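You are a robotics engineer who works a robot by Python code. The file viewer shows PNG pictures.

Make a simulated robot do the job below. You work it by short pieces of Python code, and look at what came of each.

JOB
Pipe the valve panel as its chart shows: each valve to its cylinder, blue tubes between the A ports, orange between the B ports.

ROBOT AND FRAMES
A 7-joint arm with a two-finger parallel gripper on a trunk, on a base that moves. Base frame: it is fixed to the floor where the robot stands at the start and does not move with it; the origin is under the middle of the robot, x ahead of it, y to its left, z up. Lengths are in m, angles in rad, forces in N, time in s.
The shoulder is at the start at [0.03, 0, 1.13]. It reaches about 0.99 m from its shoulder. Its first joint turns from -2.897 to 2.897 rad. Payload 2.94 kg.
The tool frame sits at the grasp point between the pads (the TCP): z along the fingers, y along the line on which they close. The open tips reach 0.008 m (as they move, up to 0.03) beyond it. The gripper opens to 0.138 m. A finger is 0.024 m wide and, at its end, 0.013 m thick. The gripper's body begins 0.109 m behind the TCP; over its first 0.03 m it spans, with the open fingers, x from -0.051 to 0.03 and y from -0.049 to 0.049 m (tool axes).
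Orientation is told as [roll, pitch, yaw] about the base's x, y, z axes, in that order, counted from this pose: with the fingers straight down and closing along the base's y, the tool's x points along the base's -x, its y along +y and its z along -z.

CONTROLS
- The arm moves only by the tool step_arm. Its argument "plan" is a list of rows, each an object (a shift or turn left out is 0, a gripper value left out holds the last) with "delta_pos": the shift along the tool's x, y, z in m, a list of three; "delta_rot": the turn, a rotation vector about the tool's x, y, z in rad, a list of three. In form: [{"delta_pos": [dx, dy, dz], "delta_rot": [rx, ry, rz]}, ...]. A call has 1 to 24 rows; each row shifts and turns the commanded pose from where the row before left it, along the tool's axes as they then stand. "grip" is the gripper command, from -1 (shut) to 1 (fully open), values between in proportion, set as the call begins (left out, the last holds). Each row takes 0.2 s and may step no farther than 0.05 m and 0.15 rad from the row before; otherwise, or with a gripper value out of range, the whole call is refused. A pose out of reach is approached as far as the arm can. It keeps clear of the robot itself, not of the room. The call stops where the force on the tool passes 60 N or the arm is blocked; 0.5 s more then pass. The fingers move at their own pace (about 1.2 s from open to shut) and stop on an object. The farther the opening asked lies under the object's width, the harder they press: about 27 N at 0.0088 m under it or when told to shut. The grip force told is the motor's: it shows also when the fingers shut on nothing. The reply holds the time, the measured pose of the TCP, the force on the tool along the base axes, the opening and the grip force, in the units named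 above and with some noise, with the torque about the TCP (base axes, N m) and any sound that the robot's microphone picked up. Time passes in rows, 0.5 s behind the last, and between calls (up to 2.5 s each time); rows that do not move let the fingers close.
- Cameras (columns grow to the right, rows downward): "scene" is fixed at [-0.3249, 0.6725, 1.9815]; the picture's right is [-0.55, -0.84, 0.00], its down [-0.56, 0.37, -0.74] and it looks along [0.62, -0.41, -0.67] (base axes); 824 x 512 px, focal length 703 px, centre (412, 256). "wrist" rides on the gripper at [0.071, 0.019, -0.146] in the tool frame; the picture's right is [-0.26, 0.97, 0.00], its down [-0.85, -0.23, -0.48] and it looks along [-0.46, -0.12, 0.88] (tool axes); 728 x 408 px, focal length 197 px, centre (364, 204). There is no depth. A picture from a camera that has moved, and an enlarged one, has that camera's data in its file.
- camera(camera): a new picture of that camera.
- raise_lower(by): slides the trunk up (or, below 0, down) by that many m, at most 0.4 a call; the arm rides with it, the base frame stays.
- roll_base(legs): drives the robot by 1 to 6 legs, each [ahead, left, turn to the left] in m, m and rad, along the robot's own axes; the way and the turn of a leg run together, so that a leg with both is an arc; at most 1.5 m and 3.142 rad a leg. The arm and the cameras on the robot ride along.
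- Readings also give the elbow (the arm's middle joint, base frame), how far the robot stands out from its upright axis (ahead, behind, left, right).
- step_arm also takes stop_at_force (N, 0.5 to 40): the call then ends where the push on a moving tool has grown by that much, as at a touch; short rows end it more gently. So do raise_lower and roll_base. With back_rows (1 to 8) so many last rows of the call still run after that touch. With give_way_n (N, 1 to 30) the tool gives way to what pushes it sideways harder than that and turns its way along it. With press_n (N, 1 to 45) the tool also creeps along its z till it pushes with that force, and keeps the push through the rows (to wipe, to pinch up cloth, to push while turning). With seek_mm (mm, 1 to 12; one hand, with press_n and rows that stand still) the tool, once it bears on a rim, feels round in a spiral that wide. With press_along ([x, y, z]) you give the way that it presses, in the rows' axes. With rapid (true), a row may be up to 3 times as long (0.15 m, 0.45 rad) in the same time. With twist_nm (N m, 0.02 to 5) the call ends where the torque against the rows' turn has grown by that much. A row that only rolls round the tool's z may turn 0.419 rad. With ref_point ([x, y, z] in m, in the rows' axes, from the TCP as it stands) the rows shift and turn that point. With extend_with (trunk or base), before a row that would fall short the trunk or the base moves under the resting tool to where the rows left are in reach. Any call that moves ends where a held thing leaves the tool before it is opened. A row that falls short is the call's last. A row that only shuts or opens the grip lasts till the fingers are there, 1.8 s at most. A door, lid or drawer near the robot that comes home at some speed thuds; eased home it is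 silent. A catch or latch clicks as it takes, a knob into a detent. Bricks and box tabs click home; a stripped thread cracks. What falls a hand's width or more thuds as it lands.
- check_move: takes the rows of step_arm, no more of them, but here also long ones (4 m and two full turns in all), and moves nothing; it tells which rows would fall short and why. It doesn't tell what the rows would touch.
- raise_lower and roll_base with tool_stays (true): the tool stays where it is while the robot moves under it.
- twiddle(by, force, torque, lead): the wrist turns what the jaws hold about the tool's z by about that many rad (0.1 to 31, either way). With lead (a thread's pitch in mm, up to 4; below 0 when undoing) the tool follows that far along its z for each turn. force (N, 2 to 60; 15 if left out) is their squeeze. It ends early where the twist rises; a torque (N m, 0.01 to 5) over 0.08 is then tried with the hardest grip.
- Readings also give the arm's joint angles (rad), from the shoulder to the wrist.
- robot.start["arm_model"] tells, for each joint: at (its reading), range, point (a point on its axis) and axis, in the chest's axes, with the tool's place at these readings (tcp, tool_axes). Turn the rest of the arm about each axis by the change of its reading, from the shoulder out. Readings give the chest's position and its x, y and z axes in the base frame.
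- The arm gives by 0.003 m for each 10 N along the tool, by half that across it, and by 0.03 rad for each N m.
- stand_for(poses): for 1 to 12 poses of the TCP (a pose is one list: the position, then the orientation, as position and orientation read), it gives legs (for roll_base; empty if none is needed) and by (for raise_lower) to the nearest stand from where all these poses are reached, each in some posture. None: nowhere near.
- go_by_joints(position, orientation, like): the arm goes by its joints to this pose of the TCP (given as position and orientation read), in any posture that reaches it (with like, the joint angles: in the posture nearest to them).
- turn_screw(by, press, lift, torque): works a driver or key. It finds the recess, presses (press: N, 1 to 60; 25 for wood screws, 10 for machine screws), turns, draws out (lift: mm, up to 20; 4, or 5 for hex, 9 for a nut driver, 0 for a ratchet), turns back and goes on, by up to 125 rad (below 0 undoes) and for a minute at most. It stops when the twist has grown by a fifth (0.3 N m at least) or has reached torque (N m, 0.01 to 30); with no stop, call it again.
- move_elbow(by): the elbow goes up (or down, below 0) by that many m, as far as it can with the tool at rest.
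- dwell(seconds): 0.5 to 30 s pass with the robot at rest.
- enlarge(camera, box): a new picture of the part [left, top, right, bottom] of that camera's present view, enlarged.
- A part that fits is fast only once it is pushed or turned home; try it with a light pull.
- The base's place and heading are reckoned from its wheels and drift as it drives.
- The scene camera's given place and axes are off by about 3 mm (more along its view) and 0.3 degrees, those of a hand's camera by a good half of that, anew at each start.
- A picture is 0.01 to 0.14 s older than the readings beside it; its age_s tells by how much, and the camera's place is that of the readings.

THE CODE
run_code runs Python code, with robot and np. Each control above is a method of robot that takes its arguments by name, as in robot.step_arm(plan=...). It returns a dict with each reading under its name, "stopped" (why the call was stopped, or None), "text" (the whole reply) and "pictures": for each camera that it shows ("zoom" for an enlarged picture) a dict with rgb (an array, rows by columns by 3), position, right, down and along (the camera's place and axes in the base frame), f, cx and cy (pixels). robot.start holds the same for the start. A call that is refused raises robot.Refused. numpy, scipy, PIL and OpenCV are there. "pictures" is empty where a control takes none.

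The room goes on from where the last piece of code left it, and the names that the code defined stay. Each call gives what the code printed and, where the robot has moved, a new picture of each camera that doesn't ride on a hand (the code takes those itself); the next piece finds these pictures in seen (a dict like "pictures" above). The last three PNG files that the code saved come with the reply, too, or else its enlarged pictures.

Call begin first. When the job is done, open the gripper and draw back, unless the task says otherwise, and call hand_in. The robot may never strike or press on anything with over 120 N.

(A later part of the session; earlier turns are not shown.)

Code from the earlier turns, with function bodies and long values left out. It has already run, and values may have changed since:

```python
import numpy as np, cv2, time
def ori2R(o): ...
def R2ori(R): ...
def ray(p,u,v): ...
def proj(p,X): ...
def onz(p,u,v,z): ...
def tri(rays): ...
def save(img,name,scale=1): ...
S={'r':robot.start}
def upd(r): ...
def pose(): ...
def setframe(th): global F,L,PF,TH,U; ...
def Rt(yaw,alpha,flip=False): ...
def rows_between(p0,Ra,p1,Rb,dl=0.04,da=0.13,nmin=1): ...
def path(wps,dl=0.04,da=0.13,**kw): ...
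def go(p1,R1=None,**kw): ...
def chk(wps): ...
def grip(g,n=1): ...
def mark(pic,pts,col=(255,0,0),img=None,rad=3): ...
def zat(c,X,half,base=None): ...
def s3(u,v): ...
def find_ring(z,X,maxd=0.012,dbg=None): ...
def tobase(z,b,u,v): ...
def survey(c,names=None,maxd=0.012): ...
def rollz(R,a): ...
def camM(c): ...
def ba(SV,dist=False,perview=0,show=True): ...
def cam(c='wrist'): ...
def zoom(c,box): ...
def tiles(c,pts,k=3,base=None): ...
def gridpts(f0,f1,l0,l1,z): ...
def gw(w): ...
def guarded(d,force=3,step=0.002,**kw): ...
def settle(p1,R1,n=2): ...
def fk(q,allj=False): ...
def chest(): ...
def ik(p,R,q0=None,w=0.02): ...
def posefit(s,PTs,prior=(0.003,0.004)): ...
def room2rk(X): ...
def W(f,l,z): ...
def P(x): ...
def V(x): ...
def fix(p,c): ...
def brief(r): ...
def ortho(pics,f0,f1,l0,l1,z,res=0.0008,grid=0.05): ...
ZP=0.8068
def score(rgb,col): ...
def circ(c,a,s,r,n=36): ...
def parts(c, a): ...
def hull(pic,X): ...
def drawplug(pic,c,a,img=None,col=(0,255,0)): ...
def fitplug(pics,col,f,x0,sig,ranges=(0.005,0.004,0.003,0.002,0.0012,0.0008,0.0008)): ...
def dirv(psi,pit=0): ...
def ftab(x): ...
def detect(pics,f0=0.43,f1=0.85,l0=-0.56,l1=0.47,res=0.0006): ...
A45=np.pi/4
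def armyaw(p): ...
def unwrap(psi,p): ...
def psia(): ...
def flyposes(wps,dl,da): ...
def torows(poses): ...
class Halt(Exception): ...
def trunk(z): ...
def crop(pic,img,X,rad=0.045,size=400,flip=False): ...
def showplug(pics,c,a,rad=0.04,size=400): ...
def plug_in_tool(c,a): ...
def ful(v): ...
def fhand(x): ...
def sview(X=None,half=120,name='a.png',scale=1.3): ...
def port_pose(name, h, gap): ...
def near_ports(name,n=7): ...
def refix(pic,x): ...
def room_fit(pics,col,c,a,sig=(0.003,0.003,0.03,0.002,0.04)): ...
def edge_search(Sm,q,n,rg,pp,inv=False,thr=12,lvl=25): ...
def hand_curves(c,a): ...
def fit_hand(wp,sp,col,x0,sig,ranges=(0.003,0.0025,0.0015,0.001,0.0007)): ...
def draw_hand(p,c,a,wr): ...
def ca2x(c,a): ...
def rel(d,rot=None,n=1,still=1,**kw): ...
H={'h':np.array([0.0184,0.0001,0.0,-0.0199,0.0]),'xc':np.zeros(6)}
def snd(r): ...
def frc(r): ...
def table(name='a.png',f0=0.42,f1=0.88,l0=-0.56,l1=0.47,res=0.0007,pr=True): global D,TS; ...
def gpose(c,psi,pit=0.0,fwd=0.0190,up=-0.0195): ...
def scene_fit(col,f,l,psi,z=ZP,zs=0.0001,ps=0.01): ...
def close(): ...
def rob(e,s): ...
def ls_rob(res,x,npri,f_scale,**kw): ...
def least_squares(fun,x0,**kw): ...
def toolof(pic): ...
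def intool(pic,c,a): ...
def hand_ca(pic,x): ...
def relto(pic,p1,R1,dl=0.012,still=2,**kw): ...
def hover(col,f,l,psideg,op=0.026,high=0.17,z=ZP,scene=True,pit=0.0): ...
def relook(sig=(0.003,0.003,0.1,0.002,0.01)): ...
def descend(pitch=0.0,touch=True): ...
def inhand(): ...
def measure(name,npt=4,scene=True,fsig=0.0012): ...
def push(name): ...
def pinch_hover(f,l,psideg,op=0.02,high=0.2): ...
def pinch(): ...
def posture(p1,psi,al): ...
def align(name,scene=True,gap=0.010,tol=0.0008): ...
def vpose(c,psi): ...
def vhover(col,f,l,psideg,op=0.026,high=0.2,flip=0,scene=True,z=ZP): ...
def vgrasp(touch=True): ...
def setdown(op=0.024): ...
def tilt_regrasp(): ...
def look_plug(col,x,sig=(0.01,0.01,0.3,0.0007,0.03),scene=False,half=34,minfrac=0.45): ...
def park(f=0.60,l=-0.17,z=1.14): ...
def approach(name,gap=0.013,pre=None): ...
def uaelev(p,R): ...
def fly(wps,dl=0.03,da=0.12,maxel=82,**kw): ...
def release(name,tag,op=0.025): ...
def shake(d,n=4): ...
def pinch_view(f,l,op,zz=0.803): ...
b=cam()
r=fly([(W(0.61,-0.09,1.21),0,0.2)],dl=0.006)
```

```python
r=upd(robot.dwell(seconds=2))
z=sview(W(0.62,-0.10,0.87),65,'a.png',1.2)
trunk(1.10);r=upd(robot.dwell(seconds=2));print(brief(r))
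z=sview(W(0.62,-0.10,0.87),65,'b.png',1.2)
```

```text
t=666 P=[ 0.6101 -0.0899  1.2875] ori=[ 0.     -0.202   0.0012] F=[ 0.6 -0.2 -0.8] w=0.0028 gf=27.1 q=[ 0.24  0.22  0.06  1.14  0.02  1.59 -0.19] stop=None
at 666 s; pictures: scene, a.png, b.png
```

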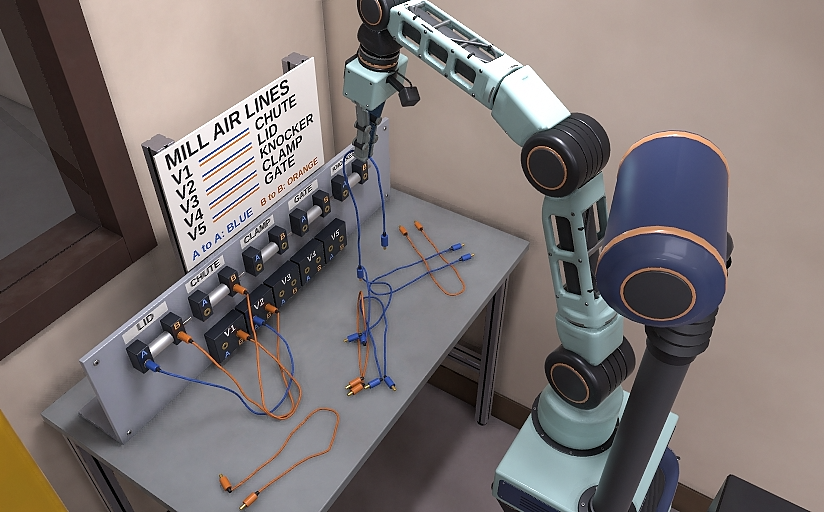

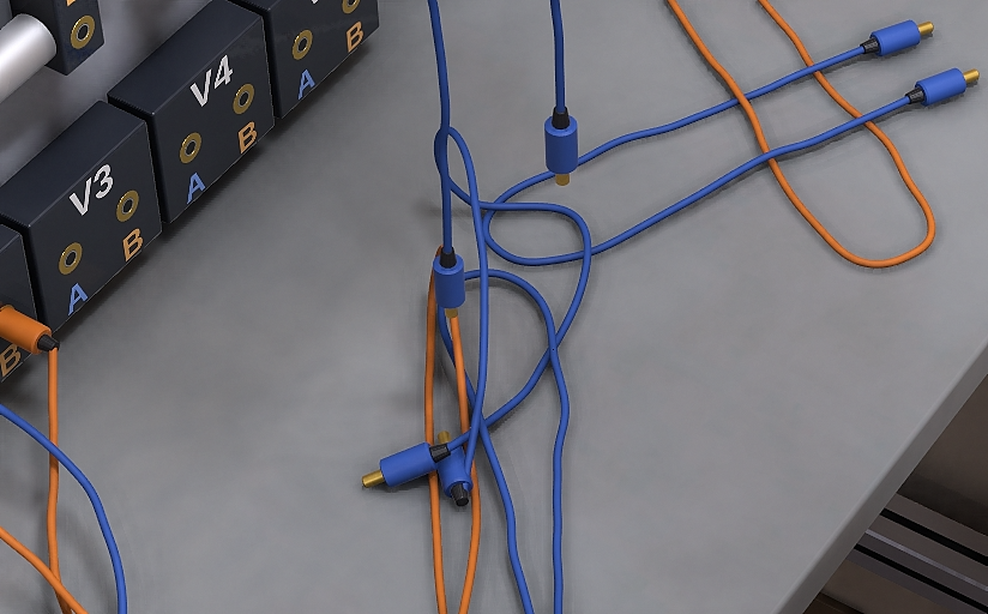

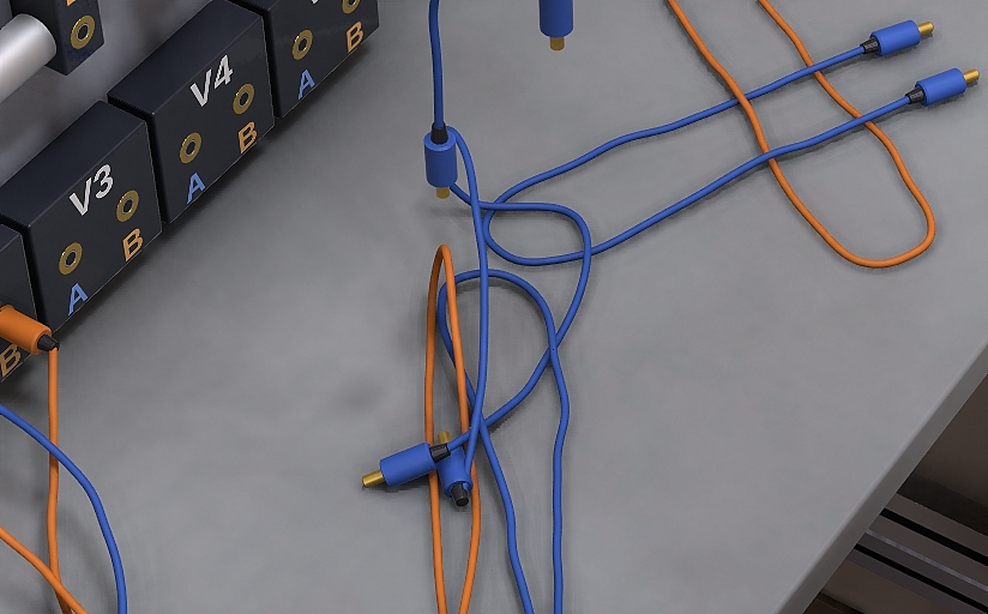

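```python
m90=np.radians(-90)
r=fly([(W(0.54,-0.08,1.25),m90,0.05)],dl=0.008,da=0.06);r=upd(robot.dwell(seconds=3))
z=sview(W(0.55,-0.12,0.9),70,'a.png',1.0)
r=fly([(W(0.535,-0.085,1.17),m90,0.0),(W(0.525,-0.16,1.125),m90,0),(W(0.505,-0.23,1.04),m90,0),(W(0.50,-0.31,0.95),m90,0),(W(0.50,-0.35,0.85),m90,0)],dl=0.01);print(brief(r))
z=sview(W(0.55,-0.22,0.85),70,'b.png',1.2)
```

```text
t=686 P=[ 0.5005 -0.3488  0.8507] ori=[ 0.003  -0.002  -1.5758] F=[-0.6 -0.3 -0.1] w=0.0028 gf=26.7 q=[ 0.57  0.7  -0.22  1.71  0.2   0.75  0.68] stop=None
at 686 s; pictures: scene, a.png, b.png
```

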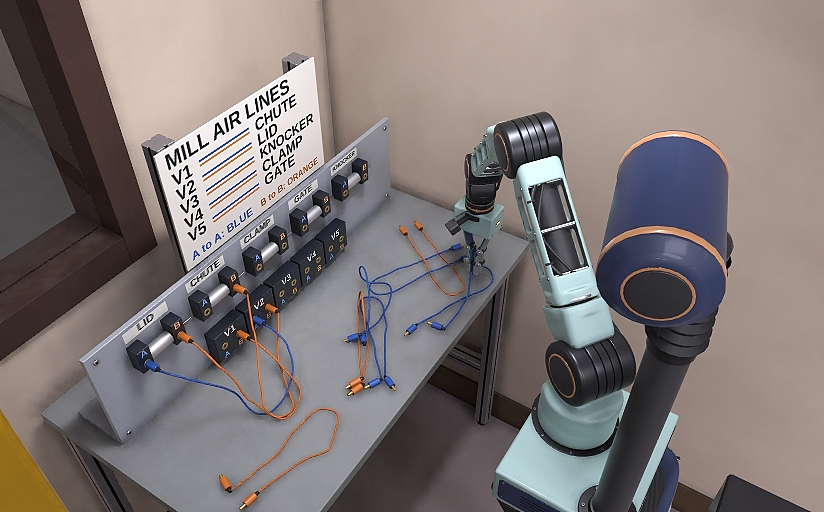

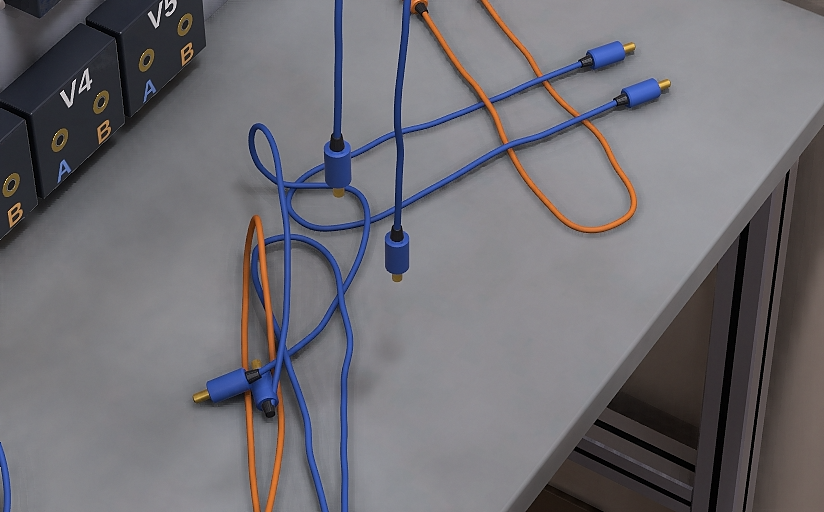

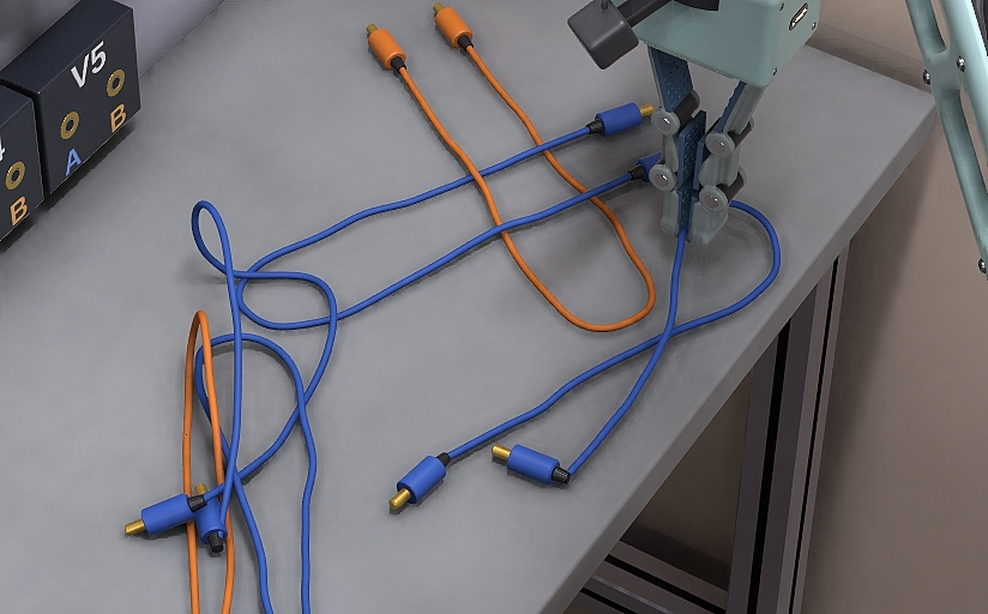

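```python
r=fly([(W(0.522,-0.345,0.845),None,None)],dl=0.006);r=fly([(W(0.522,-0.345,0.837),None,None)],stop_at_force=4);r=grip(gw(0.022),1)
r=fly([(W(0.522,-0.345,0.95),None,None),(W(0.60,-0.2,1.2),-0.4,0.3)]);trunk(1.0);r=park();table()
```

```text
posture t=696 P=[ 0.6004 -0.1697  1.14  ] ori=[ 0.003  -0.354   0.0002] F=[0.  0.3 0.5] w=0.0216 gf=0.1 q=[ 0.43  0.11  0.02  1.44  0.14  1.27 -0.44] stop=None
b 0.634 -0.044 62; b 0.590 -0.427 -122; b 0.551 -0.406 -121; b 0.538 -0.135 83; b 0.524 0.032 66; b 0.500 0.013 154; b 0.497 -0.171 1; o 0.844 0.081 -3; o 0.844 -0.014 -15; o 0.740 -0.408 -29; o 0.717 -0.446 -30; o 0.626 0.365 -21; o 0.564 0.365 83; o 0.552 0.058 103
at 695 s; pictures: scene, a.png
```

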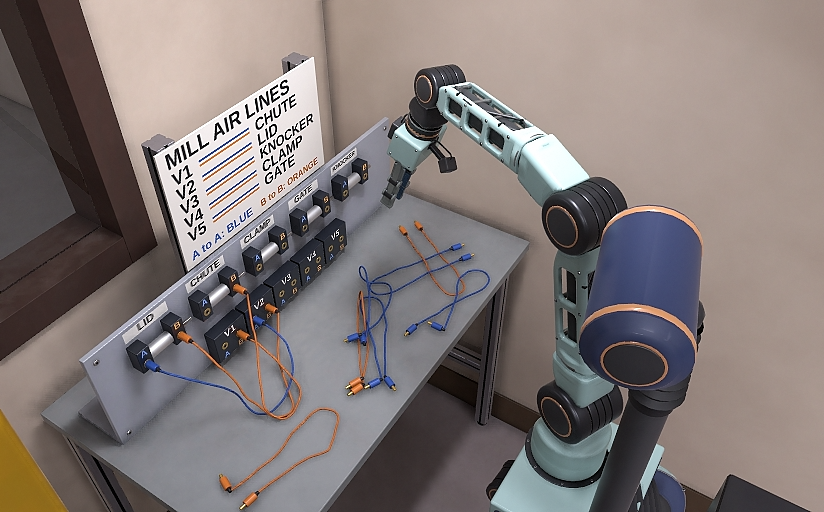

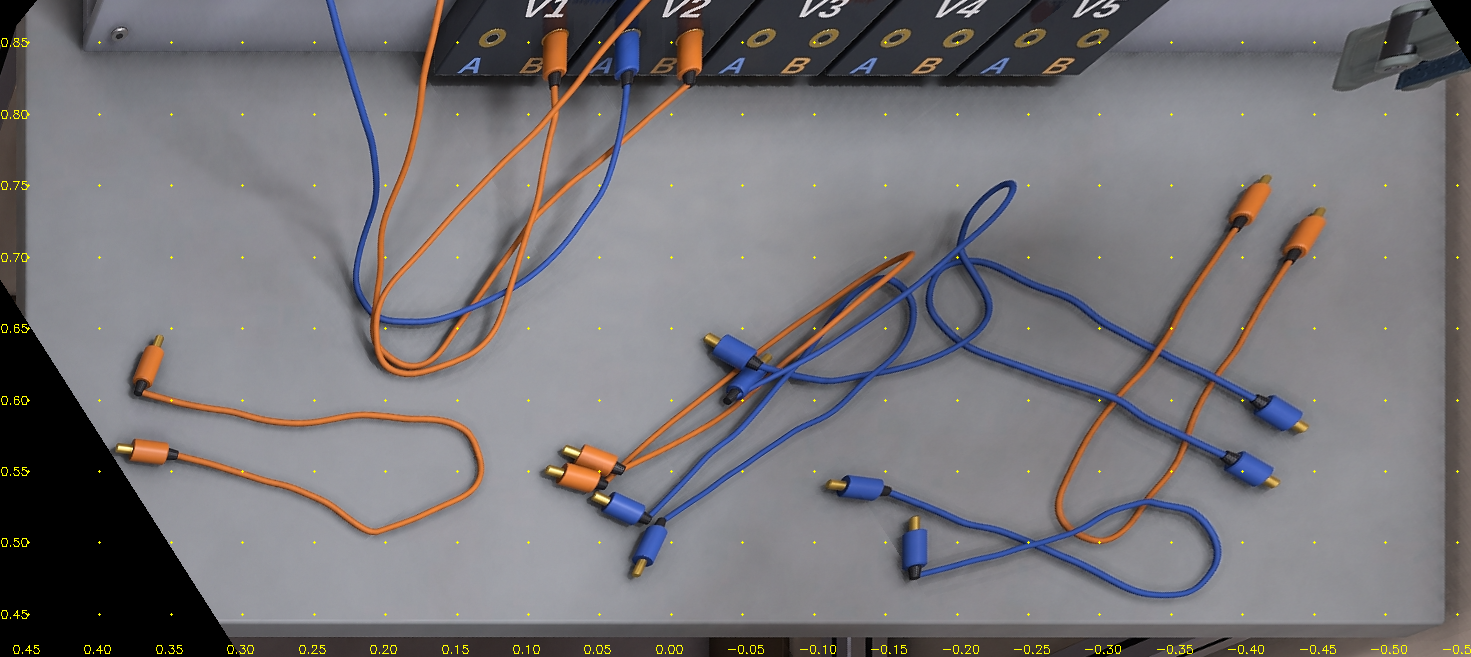

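```python
hover('b',0.538,-0.135,83);im=[H['img']];print(P(S['r']['elbow']))
descend();im.append(H['img'])
save(np.hstack(im),'a.png')
```

```text
scene plug [ 0.5385 -0.1326  0.8068] psi 83.4 pitch 0.5 err 0.12 frac 0.97
t=700 P=[ 0.5349 -0.153   0.8695] ori=[ 0.011  -0.783   1.4502] F=[ 0.9 -0.5  0.6] w=0.0256 gf=0.1 q=[ 0.78  0.63  0.1   1.67  0.58  1.37 -2.42] stop=None
plug [ 0.5375 -0.1299  0.8081] psi 82.8 pitch 0.1 err 0.05 frac 0.90
[ 0.2898 -0.1678  1.271 ]
plug [ 0.5372 -0.1313  0.8086] psi 82.7 pitch 0.1 err 0.02 frac 0.82
plug [ 0.5371 -0.1303  0.8095] psi 82.8 pitch 0.0 err 0.00 frac 0.80
touch in tool [ 19.6   1.3 -20.3] [ 1.    -0.001  0.003]
at 705 s; pictures: scene, a.png
```

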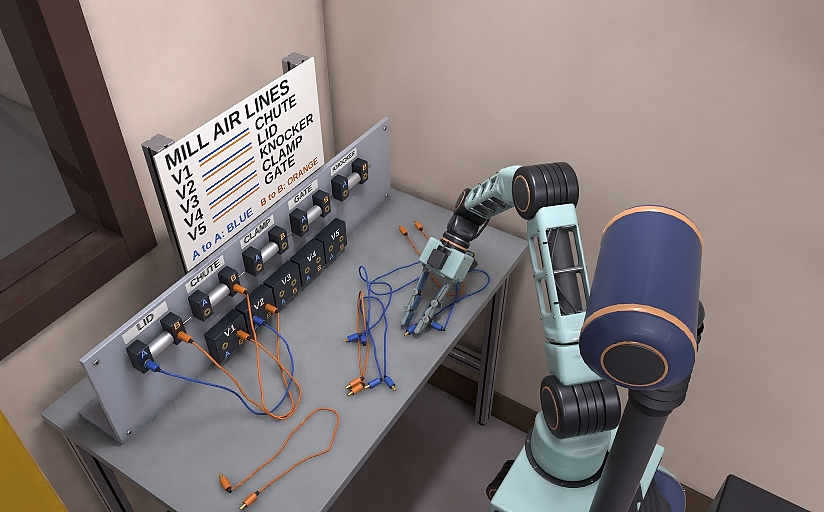

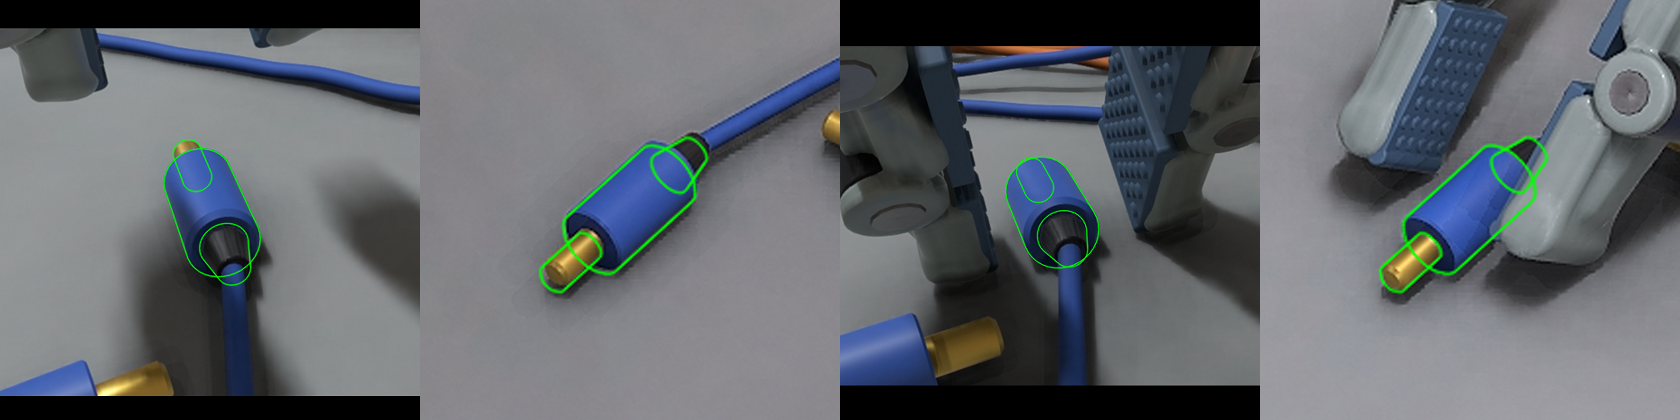

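```python
close()
r=fly([(pose()[0]+U*0.06,None,None)],dl=0.015);im=[inhand()]
r=fly([(W(0.57,-0.16,1.05),np.radians(80),0.65),(W(0.57,-0.16,1.24),np.radians(80),0.6)],dl=0.015);print(brief(r))
z=sview(W(0.55,-0.2,0.9),70,'a.png',1.0)
trunk(1.2);r=upd(robot.dwell(seconds=3));print(brief(r))
z=sview(W(0.55,-0.2,0.95),90,'b.png',1.0)
```

```text
closed w=0.0134 gf=27.4 F=[-0.1  0.4  0.3]
in hand [ 19.6   0.2 -19.8] [ 0.998  0.018 -0.065] {'front': 23, 'rel': 14, 'pin': 0}
Traceback (most recent call last):
  File "code87", line 4, in <module>
    r=fly([(W(0.57,-0.16,1.05),np.radians(80),0.65),(W(0.57,-0.16,1.24),np.radians(80),0.6)],dl=0.015);print(brief(r))
  File "code64", line 13, in fly
    if 'every row is in reach' not in ck: raise Halt('check: '+ck)
                                          ^^^^^^^^^^^^^^^^^^^^^^^^
Halt: check: would fall short: row 23, 24 (row 23: joint 6 at its end (1 is at the shoulder); short by 0.006 m and 0.0 rad; the last pose is in reach with the trunk moved by 0.1 m; with extend_with the robot looks for a place from which the rows are in reach)
at 708 s; pictures: scene, 1197_zoom.png
```

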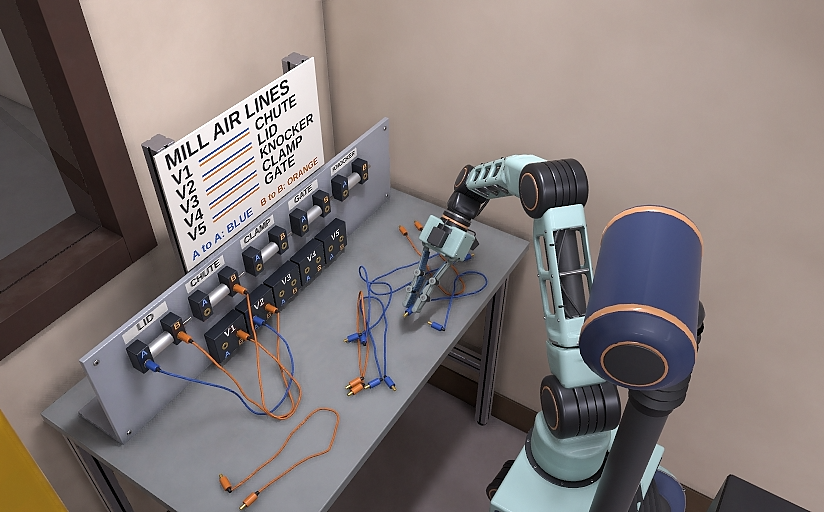

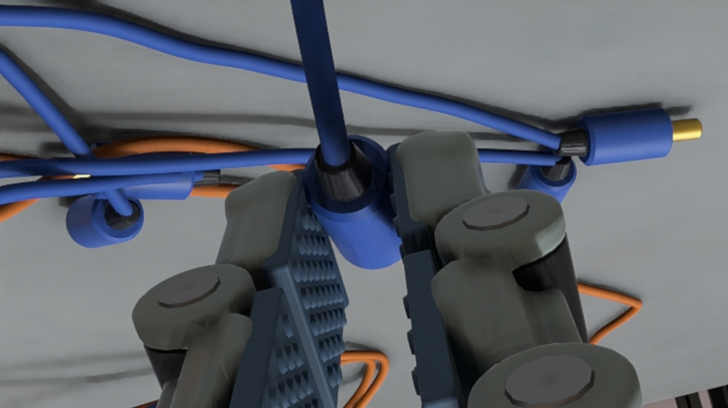

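```python
r=fly([(W(0.59,-0.16,1.05),np.radians(55),0.6)],dl=0.015);trunk(1.2);print(brief(S['r']))
z=sview(W(0.55,-0.2,0.9),70,'a.png',1.0)
r=fly([(W(0.60,-0.15,1.43),np.radians(45),0.6)],dl=0.012);r=upd(robot.dwell(seconds=3));print(brief(r))
z=sview(W(0.55,-0.2,0.95),90,'b.png',1.0)
```

```text
t=714 P=[ 0.5895 -0.1594  1.2477] ori=[ 0.004  -0.605   0.9572] F=[-1.6 -1.3  0.4] w=0.0134 gf=26.8 q=[ 0.68  0.28  0.04  1.57  0.61  1.36 -1.74] stop=None
t=721 P=[ 0.6017 -0.1506  1.4306] ori=[-0.002  -0.595   0.7872] F=[-0.2  0.3  0.8] w=0.0134 gf=27.2 q=[ 0.62  0.25  0.04  1.07  0.58  1.67 -1.28] stop=None
at 721 s; pictures: scene, a.png, b.png
```

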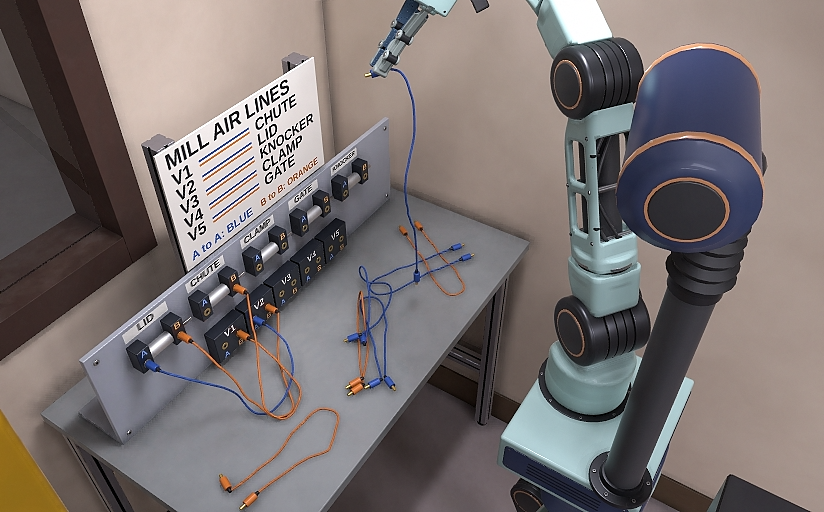

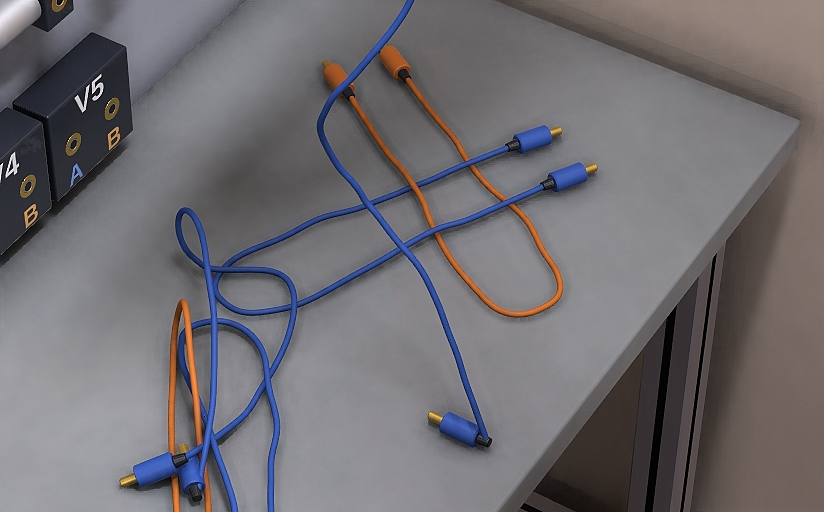

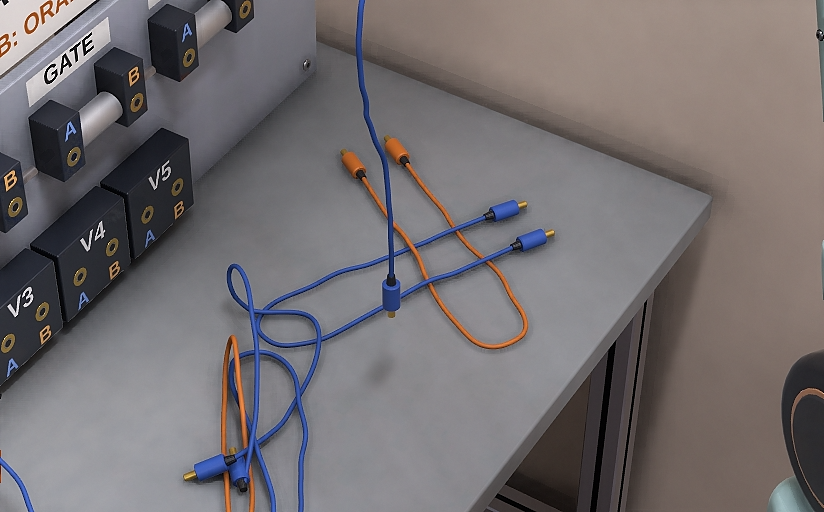

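```python
r=fly([(W(0.60,0.0,1.47),np.radians(40),0.5),(W(0.58,0.25,1.47),np.radians(50),0.55),(W(0.545,0.39,1.43),np.radians(60),0.65)],dl=0.008,da=0.05);r=upd(robot.dwell(seconds=4));print(brief(r))
r=upd(robot.raise_lower(by=-0.10,tool_stays=True));print(brief(r),r['chest position'])
r=fly([(W(0.545,0.39,1.385),np.radians(60),0.65)],dl=0.006);r=upd(robot.dwell(seconds=2))
z=sview(W(0.55,0.3,0.86),70,'a.png',1.0)
```

```text
t=740 P=[0.542  0.3918 1.4302] ori=[-0.004  -0.651   1.0522] F=[ 0.3 -0.3 -0.5] w=0.0134 gf=27.1 q=[-0.21  0.16  0.52  1.25  0.15  1.14 -0.38] stop=None
t=742 P=[0.5417 0.3918 1.4305] ori=[-0.004  -0.651   1.0522] F=[ 0.3 -0.8 -0.2] w=0.0134 gf=26.6 q=[-0.35  0.34  0.54  0.7  -0.02  1.51 -0.26] stop=None [0.0834, 0.0361, 1.1004]
at 746 s; pictures: scene, a.png
```

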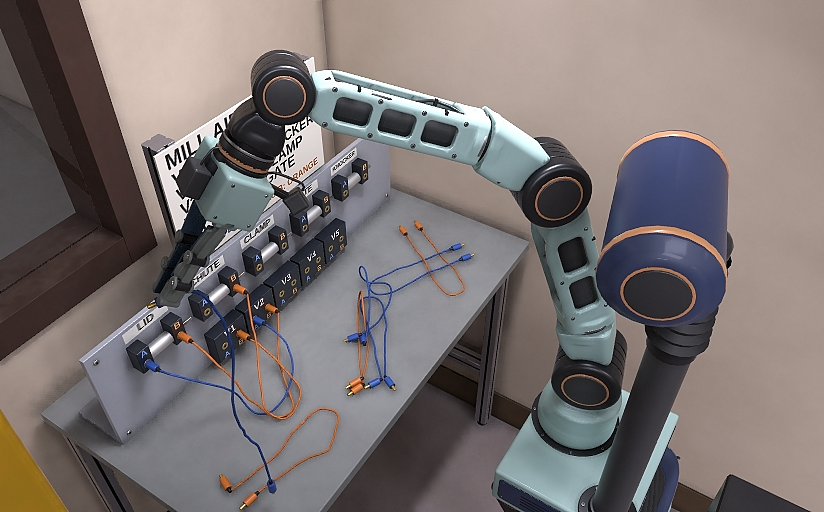

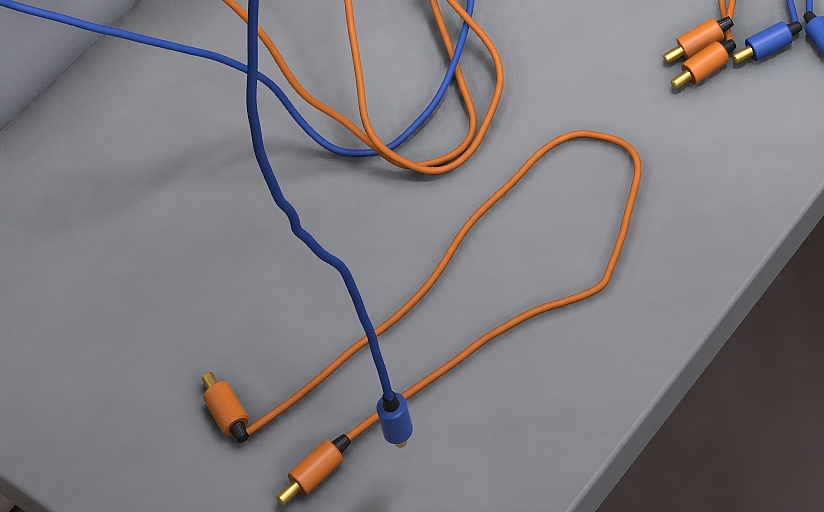

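```python
r=fly([(W(0.53,0.39,1.355),np.radians(60),0.6),(W(0.525,0.30,1.31),np.radians(55),0.45),(W(0.54,0.19,1.23),np.radians(40),0.35),(W(0.60,0.14,1.14),np.radians(20),0.45),(W(0.70,0.15,1.11),0,0.7)],dl=0.012);print(brief(r))
trunk(0.95)
z=sview(W(0.62,0.22,0.88),80,'b.png',1.1)
approach('V1A');align('V1A')
save(H['img'],'a.png');b=cam();save(np.rot90(b['rgb'],2),'w.png',1.3)
```

```text
Traceback (most recent call last):
  File "code90", line 2, in <module>
    r=fly([(W(0.53,0.39,1.355),np.radians(60),0.6),(W(0.525,0.30,1.31),np.radians(55),0.45),(W(0.54,0.19,1.23),np.radians(40),0.35),(W(0.60,0.14,1.14),np.radians(20),0.45),(W(0.70,0.15,1.11),0,0.7)],dl=0.012);print(brief(r))
  File "code64", line 9, in fly
    if max(el)>max(maxel,e0+0.5):raise Halt('upper arm would stand at %.0f deg at step %d/%d'%(max(el),int(np.argmax(el)),len(el)))
                                 ^^^^^^^^^^^^^^^^^^^^^^^^^^^^^^^^^^^^^^^^^^^^^^^^^^^^^^^^^^^^^^^^^^^^^^^^^^^^^^^^^^^^^^^^^^^^^^^^^^
Halt: upper arm would stand at 87 deg at step 24/43
at 746 s; pictures: none, as the robot has not moved
```

```python
r=fly([(W(0.525,0.38,1.355),np.radians(60),0.45),(W(0.52,0.29,1.31),np.radians(55),0.2),(W(0.54,0.19,1.23),np.radians(40),0.15),(W(0.60,0.14,1.14),np.radians(20),0.35),(W(0.70,0.15,1.11),0,0.7)],dl=0.012,da=0.05);print(brief(r))
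trunk(0.95)
z=sview(W(0.62,0.22,0.88),80,'b.png',1.1)
approach('V1A');align('V1A')
save(H['img'],'a.png');b=cam();save(np.rot90(b['rgb'],2),'w.png',1.3)
```

```text
t=756 P=[0.6995 0.1508 1.1133] ori=[ 0.001  -0.709   0.0062] F=[-1.   0.4 -0.7] w=0.0128 gf=27.0 q=[-0.24  0.19  0.14  1.85 -0.57  0.49  0.78] stop=None
t=763 P=[0.7583 0.1557 0.878 ] ori=[ 0.004  -0.789  -0.0028] F=[-0.1  0.   0.1] w=0.0128 gf=27.1 q=[-0.42  0.43 -0.1   1.83 -1.    0.24  1.24] stop=None
V1A rings 4 0.02 camoff [ 1.2 -0.8 -1. ] {'front': 23, 'rel': 30, 'pin': 28} tip-port mm [-14.1   4.4  -0.4] yaw/pitch 0.007 0.019 in hand [ 17.7   0.7 -19.9]
V1A rings 4 0.01 camoff [-0.  -0.7 -0.3] {'front': 23, 'rel': 30, 'pin': 27} tip-port mm [-10.3  -0.4   1. ] yaw/pitch 0.011 0.019 in hand [ 17.2   0.8 -19.7]
V1A rings 4 0.01 camoff [1.  1.1 0.4] {'front': 23, 'rel': 30, 'pin': 27} tip-port mm [-9.8  0.9  0.2] yaw/pitch 0.008 0.020 in hand [ 17.4   0.8 -19.7]
V1A rings 4 0.02 camoff [ 0.9  0.9 -0. ] {'front': 23, 'rel': 30, 'pin': 27} tip-port mm [-9.4  0.   0.1] yaw/pitch 0.008 0.021 in hand [ 17.6   0.7 -19.8]
at 765 s; pictures: scene, b.png, a.png, w.png
```

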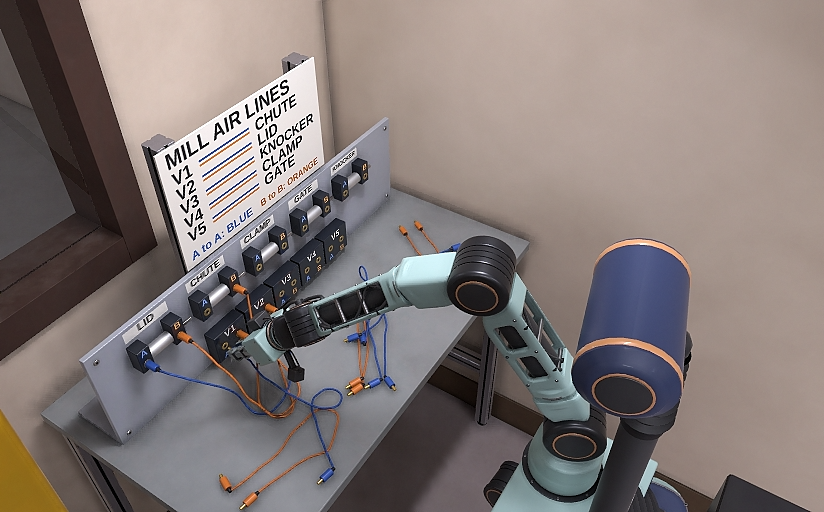

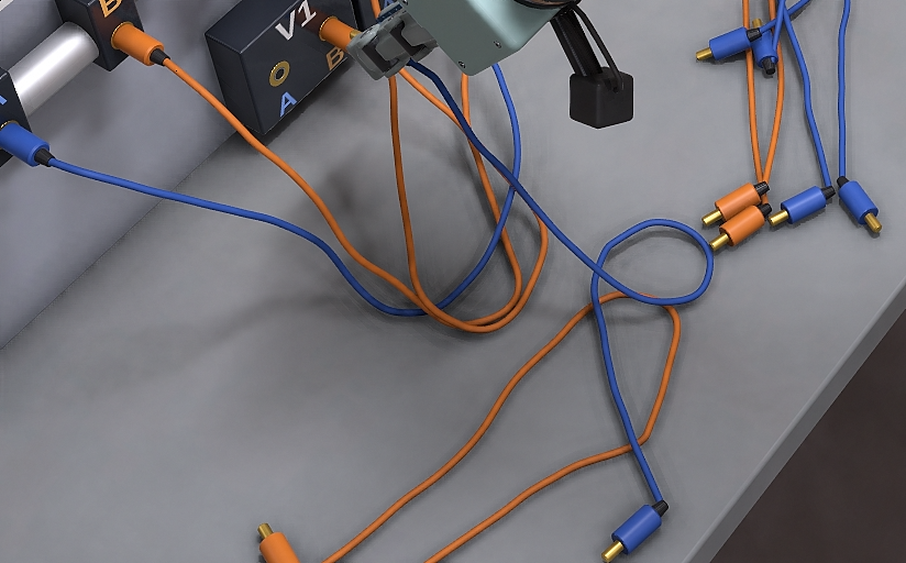

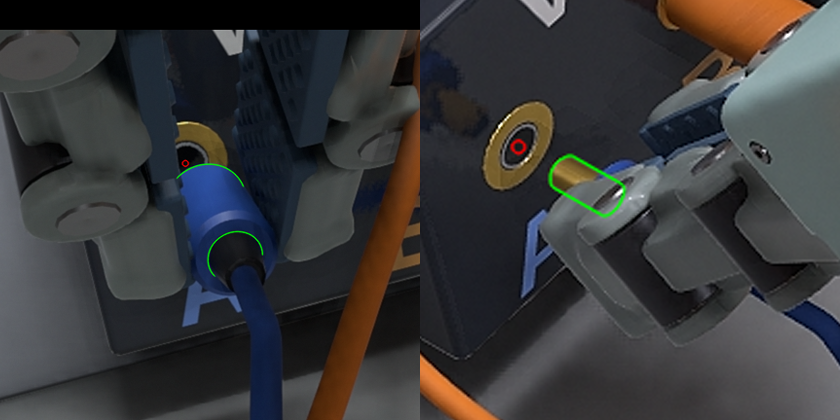

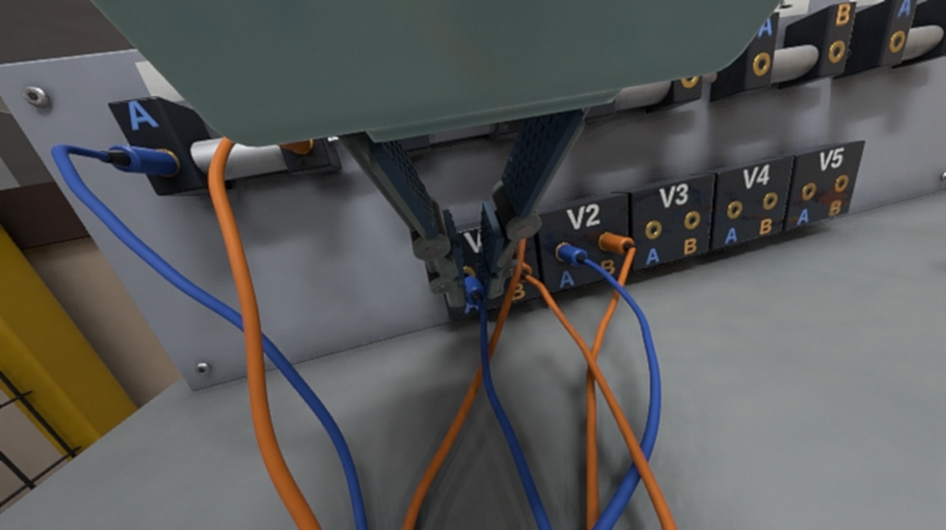

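```python
push('V1A');release('V1A','B1')
r=park();table()
```

```text
769:[0, 0, 0] 772:[0, 0, 0] 774:[-1, 0, 0] 776:[-2, 0, 2] 777:[-5, 0, 2] 778:[-5, 0, 2] 779:[-7, 0, 2] 779:[-10, -1, 2] 783:[-11, -1, 2] 785:[-9, 0, 1]* 785:[-11, 1, 0] 785:[-15, 0, 1] snap True cmd depth 20
pull 785:[-3, 1, -1] 785:[0, 1, -2] 785:[3, 1, -2] 785:[5, 1, -2] w 0.0128
released [ 1.  -0.3  0.1]
posture t=789 P=[ 0.6003 -0.171   1.1409] ori=[ 0.003  -0.348  -0.0038] F=[-0.3 -0.5  0. ] w=0.0254 gf=0.0 q=[ 0.48  0.14  0.09  1.25  0.13  1.43 -0.4 ] stop=None
b 0.634 -0.044 62; b 0.590 -0.427 -122; b 0.551 -0.406 -120; b 0.524 0.032 66; b 0.500 0.013 154; b 0.482 0.250 94; o 0.844 0.081 -2; o 0.844 -0.014 -15; o 0.740 -0.408 -29; o 0.717 -0.446 -30; o 0.626 0.365 -21; o 0.564 0.365 83; o 0.552 0.058 103
at 789 s; pictures: scene, a.png
```

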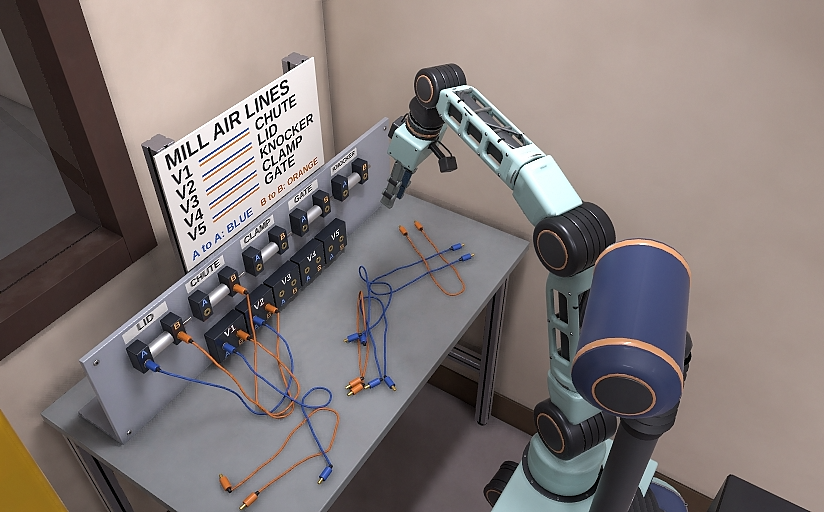

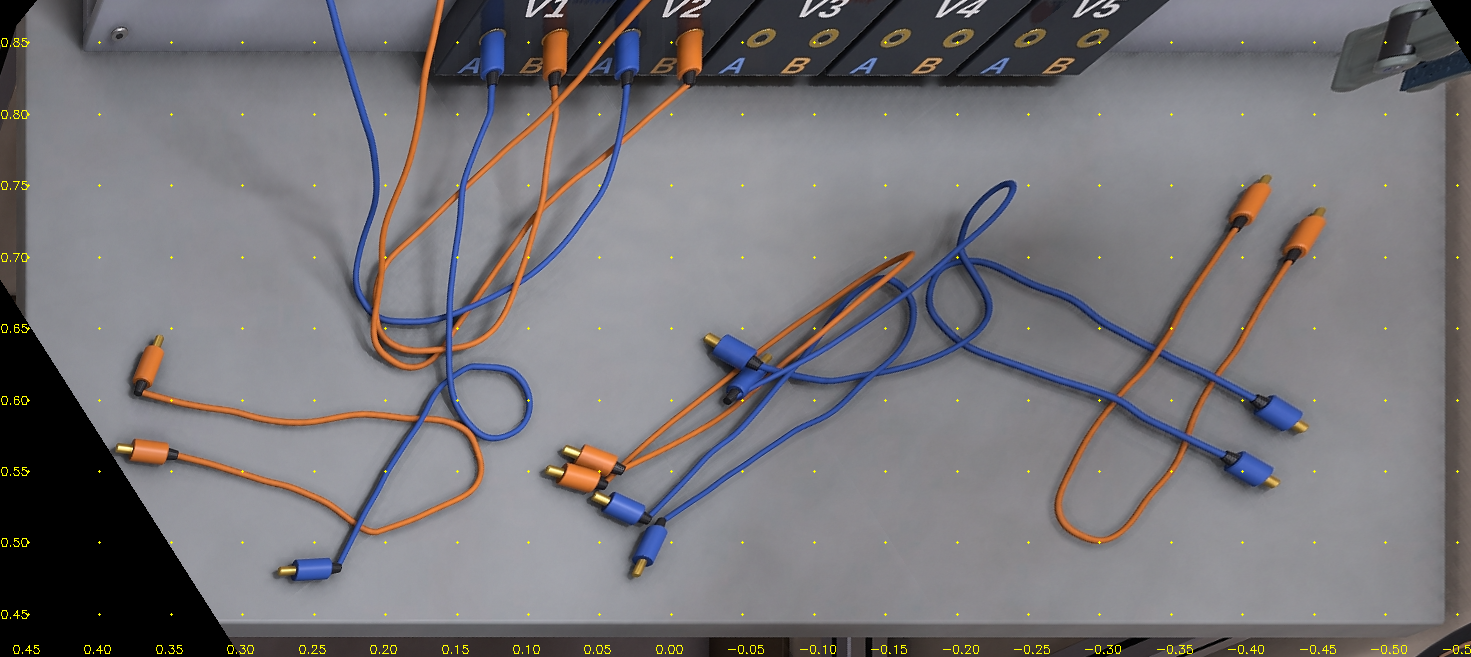

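```python
hover('b',0.482,0.250,94,high=0.14);im=[H['img']];print(P(S['r']['elbow']))
descend();im.append(H['img'])
save(np.hstack(im),'a.png')
```

```text
scene plug [0.4814 0.2518 0.8068] psi 93.6 pitch 0.4 err 0.06 frac 0.99
Traceback (most recent call last):
  File "code93", line 2, in <module>
    hover('b',0.482,0.250,94,high=0.14);im=[H['img']];print(P(S['r']['elbow']))
    ~~~~~^^^^^^^^^^^^^^^^^^^^^^^^^^^^^^
  File "code34", line 24, in hover
    r=fly([(p1+U*high,x[2],0.5),(p1+U*0.045,x[2],A45+pit)],grip=gw(op));r=upd(robot.dwell(seconds=0.5));print(brief(r))
  File "code64", line 9, in fly
    if max(el)>max(maxel,e0+0.5):raise Halt('upper arm would stand at %.0f deg at step %d/%d'%(max(el),int(np.argmax(el)),len(el)))
                                 ^^^^^^^^^^^^^^^^^^^^^^^^^^^^^^^^^^^^^^^^^^^^^^^^^^^^^^^^^^^^^^^^^^^^^^^^^^^^^^^^^^^^^^^^^^^^^^^^^^
Halt: upper arm would stand at 91 deg at step 8/20
at 789 s; pictures: 1296_zoom.png
```

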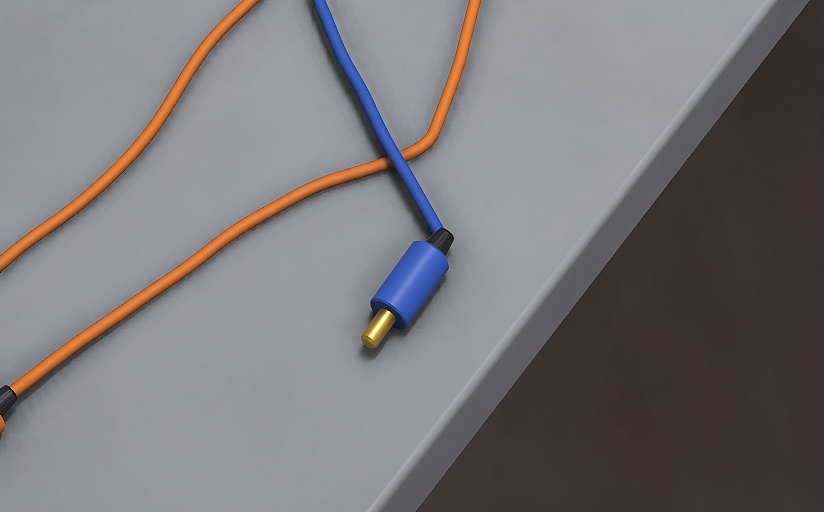

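```python
def hover(col,f,l,psideg,op=0.026,high=0.12,z=ZP,scene=True,pit=0.0,pre=True,zpre=1.08):
    x=np.array([f,l,np.radians(psideg),z,pit]);pl=[]
    if scene:x,pic=scene_fit(col,f,l,np.radians(psideg),z);pl=[pic]
    c,a=ftab(x);p1,R1=gpose(c,x[2],pit);q=P(p1)
    w=[(W(np.clip(q[0],0.58,0.64),np.clip(q[1],-0.28,0.28),zpre),x[2],0.2)] if pre else []
    r=fly(w+[(p1+U*high,x[2],0.5),(p1+U*0.045,x[2],A45+pit)],grip=gw(op));r=upd(robot.dwell(seconds=0.5));print(brief(r))
    x1=x.copy();x1[3]+=0.0015
    x1,pics=look_plug(col,x1,sig=(0.005,0.005,0.1,0.002,0.01))
    H.update(x=x1,col=col,pic=pics[0],img=showplug(pics+pl,*ftab(x1),size=420))
    return x1
trunk(1.02)
hover('b',0.482,0.250,94);im=[H['img']];print(P(S['r']['elbow']))
descend();im.append(H['img'])
save(np.hstack(im),'a.png')
```

```text
scene plug [0.4814 0.2518 0.8068] psi 93.6 pitch 0.4 err 0.06 frac 0.99
t=796 P=[0.4834 0.2306 0.8687] ori=[-0.007  -0.782   1.6442] F=[ 0.   0.  -1.2] w=0.0254 gf=0.0 q=[ 0.37  0.42  0.55  2.21  0.92  0.74 -2.27] stop=None
plug [0.4814 0.2525 0.8098] psi 93.1 pitch -0.1 err 0.05 frac 0.88
[ 0.2868 -0.0466  1.3375]
plug [0.4815 0.2532 0.8084] psi 93.3 pitch -0.3 err 0.02 frac 0.83
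plug [0.4801 0.254  0.8097] psi 93.3 pitch -0.4 err 0.01 frac 0.84
touch in tool [ 20.    0.6 -20.5] [ 1.     0.003 -0.007]
at 801 s; pictures: scene, a.png
```

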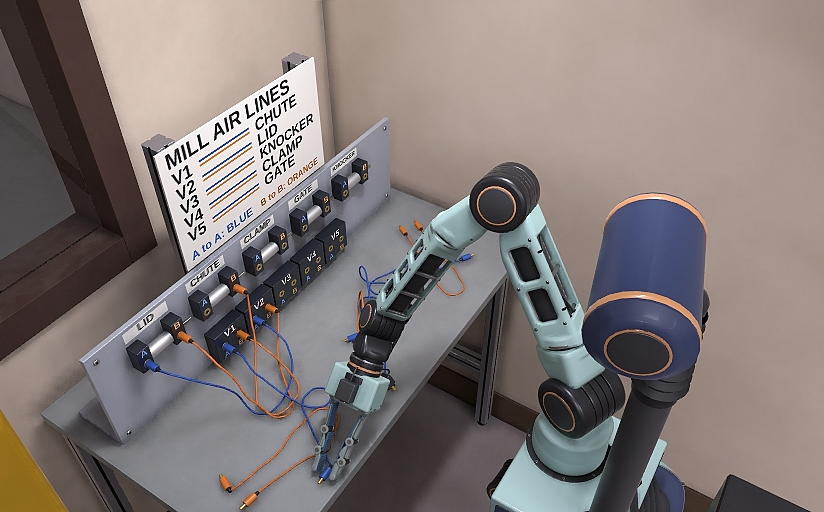

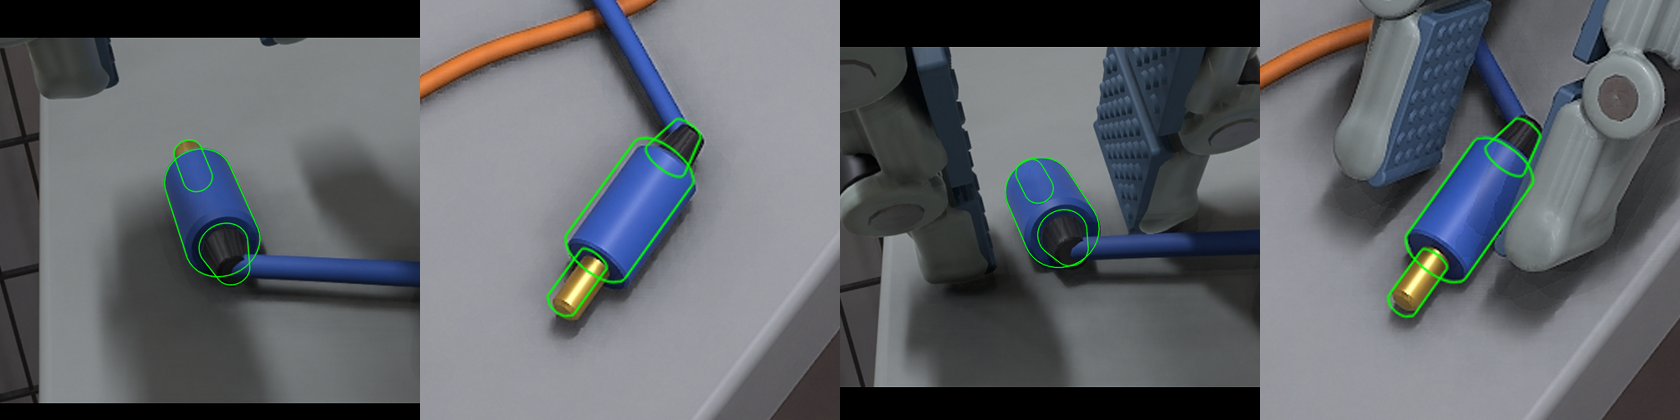

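```python
close()
r=fly([(pose()[0]+U*0.06,None,None)],dl=0.015);im=[inhand()]
r=fly([(W(0.56,0.27,1.03),np.radians(75),0.5),(W(0.68,0.20,1.10),np.radians(15),0.6)],dl=0.02);print(brief(r),P(r['elbow']))
approach('CHUTEA');align('CHUTEA');im.append(H['img'])
save(np.hstack(im),'a.png')
```

```text
closed w=0.0127 gf=26.4 F=[-0.  -0.3 -0.1]
in hand [ 19.9   0.3 -22. ] [1.    0.007 0.021] {'front': 23, 'rel': 29, 'pin': 0}
t=808 P=[0.6786 0.2003 1.1002] ori=[-0.003  -0.609   0.2612] F=[-0.  -0.5  0. ] w=0.0132 gf=27.5 q=[-0.15  0.16  0.26  1.64 -0.18  0.75  0.22] stop=None [0.2074 0.0206 1.3695]
t=812 P=[0.7561 0.1713 1.0004] ori=[-0.008  -0.785   0.0072] F=[ 0.5 -0.  -0.1] w=0.0132 gf=26.8 q=[-0.4   0.36 -0.03  1.75 -0.74  0.38  0.97] stop=None
CHUTEA rings 4 0.03 camoff [-0.3 -0.9  0.8] {'front': 24, 'rel': 30, 'pin': 17} tip-port mm [-17.8   1.6   1. ] yaw/pitch 0.009 0.006 in hand [ 16.9   0.6 -21. ]
CHUTEA rings 4 0.01 camoff [ 0.1 -1.3  0. ] {'front': 23, 'rel': 30, 'pin': 17} tip-port mm [-10.2   0.1  -0.1] yaw/pitch 0.013 0.012 in hand [ 17.    0.7 -21. ]
at 813 s; pictures: scene, a.png
```

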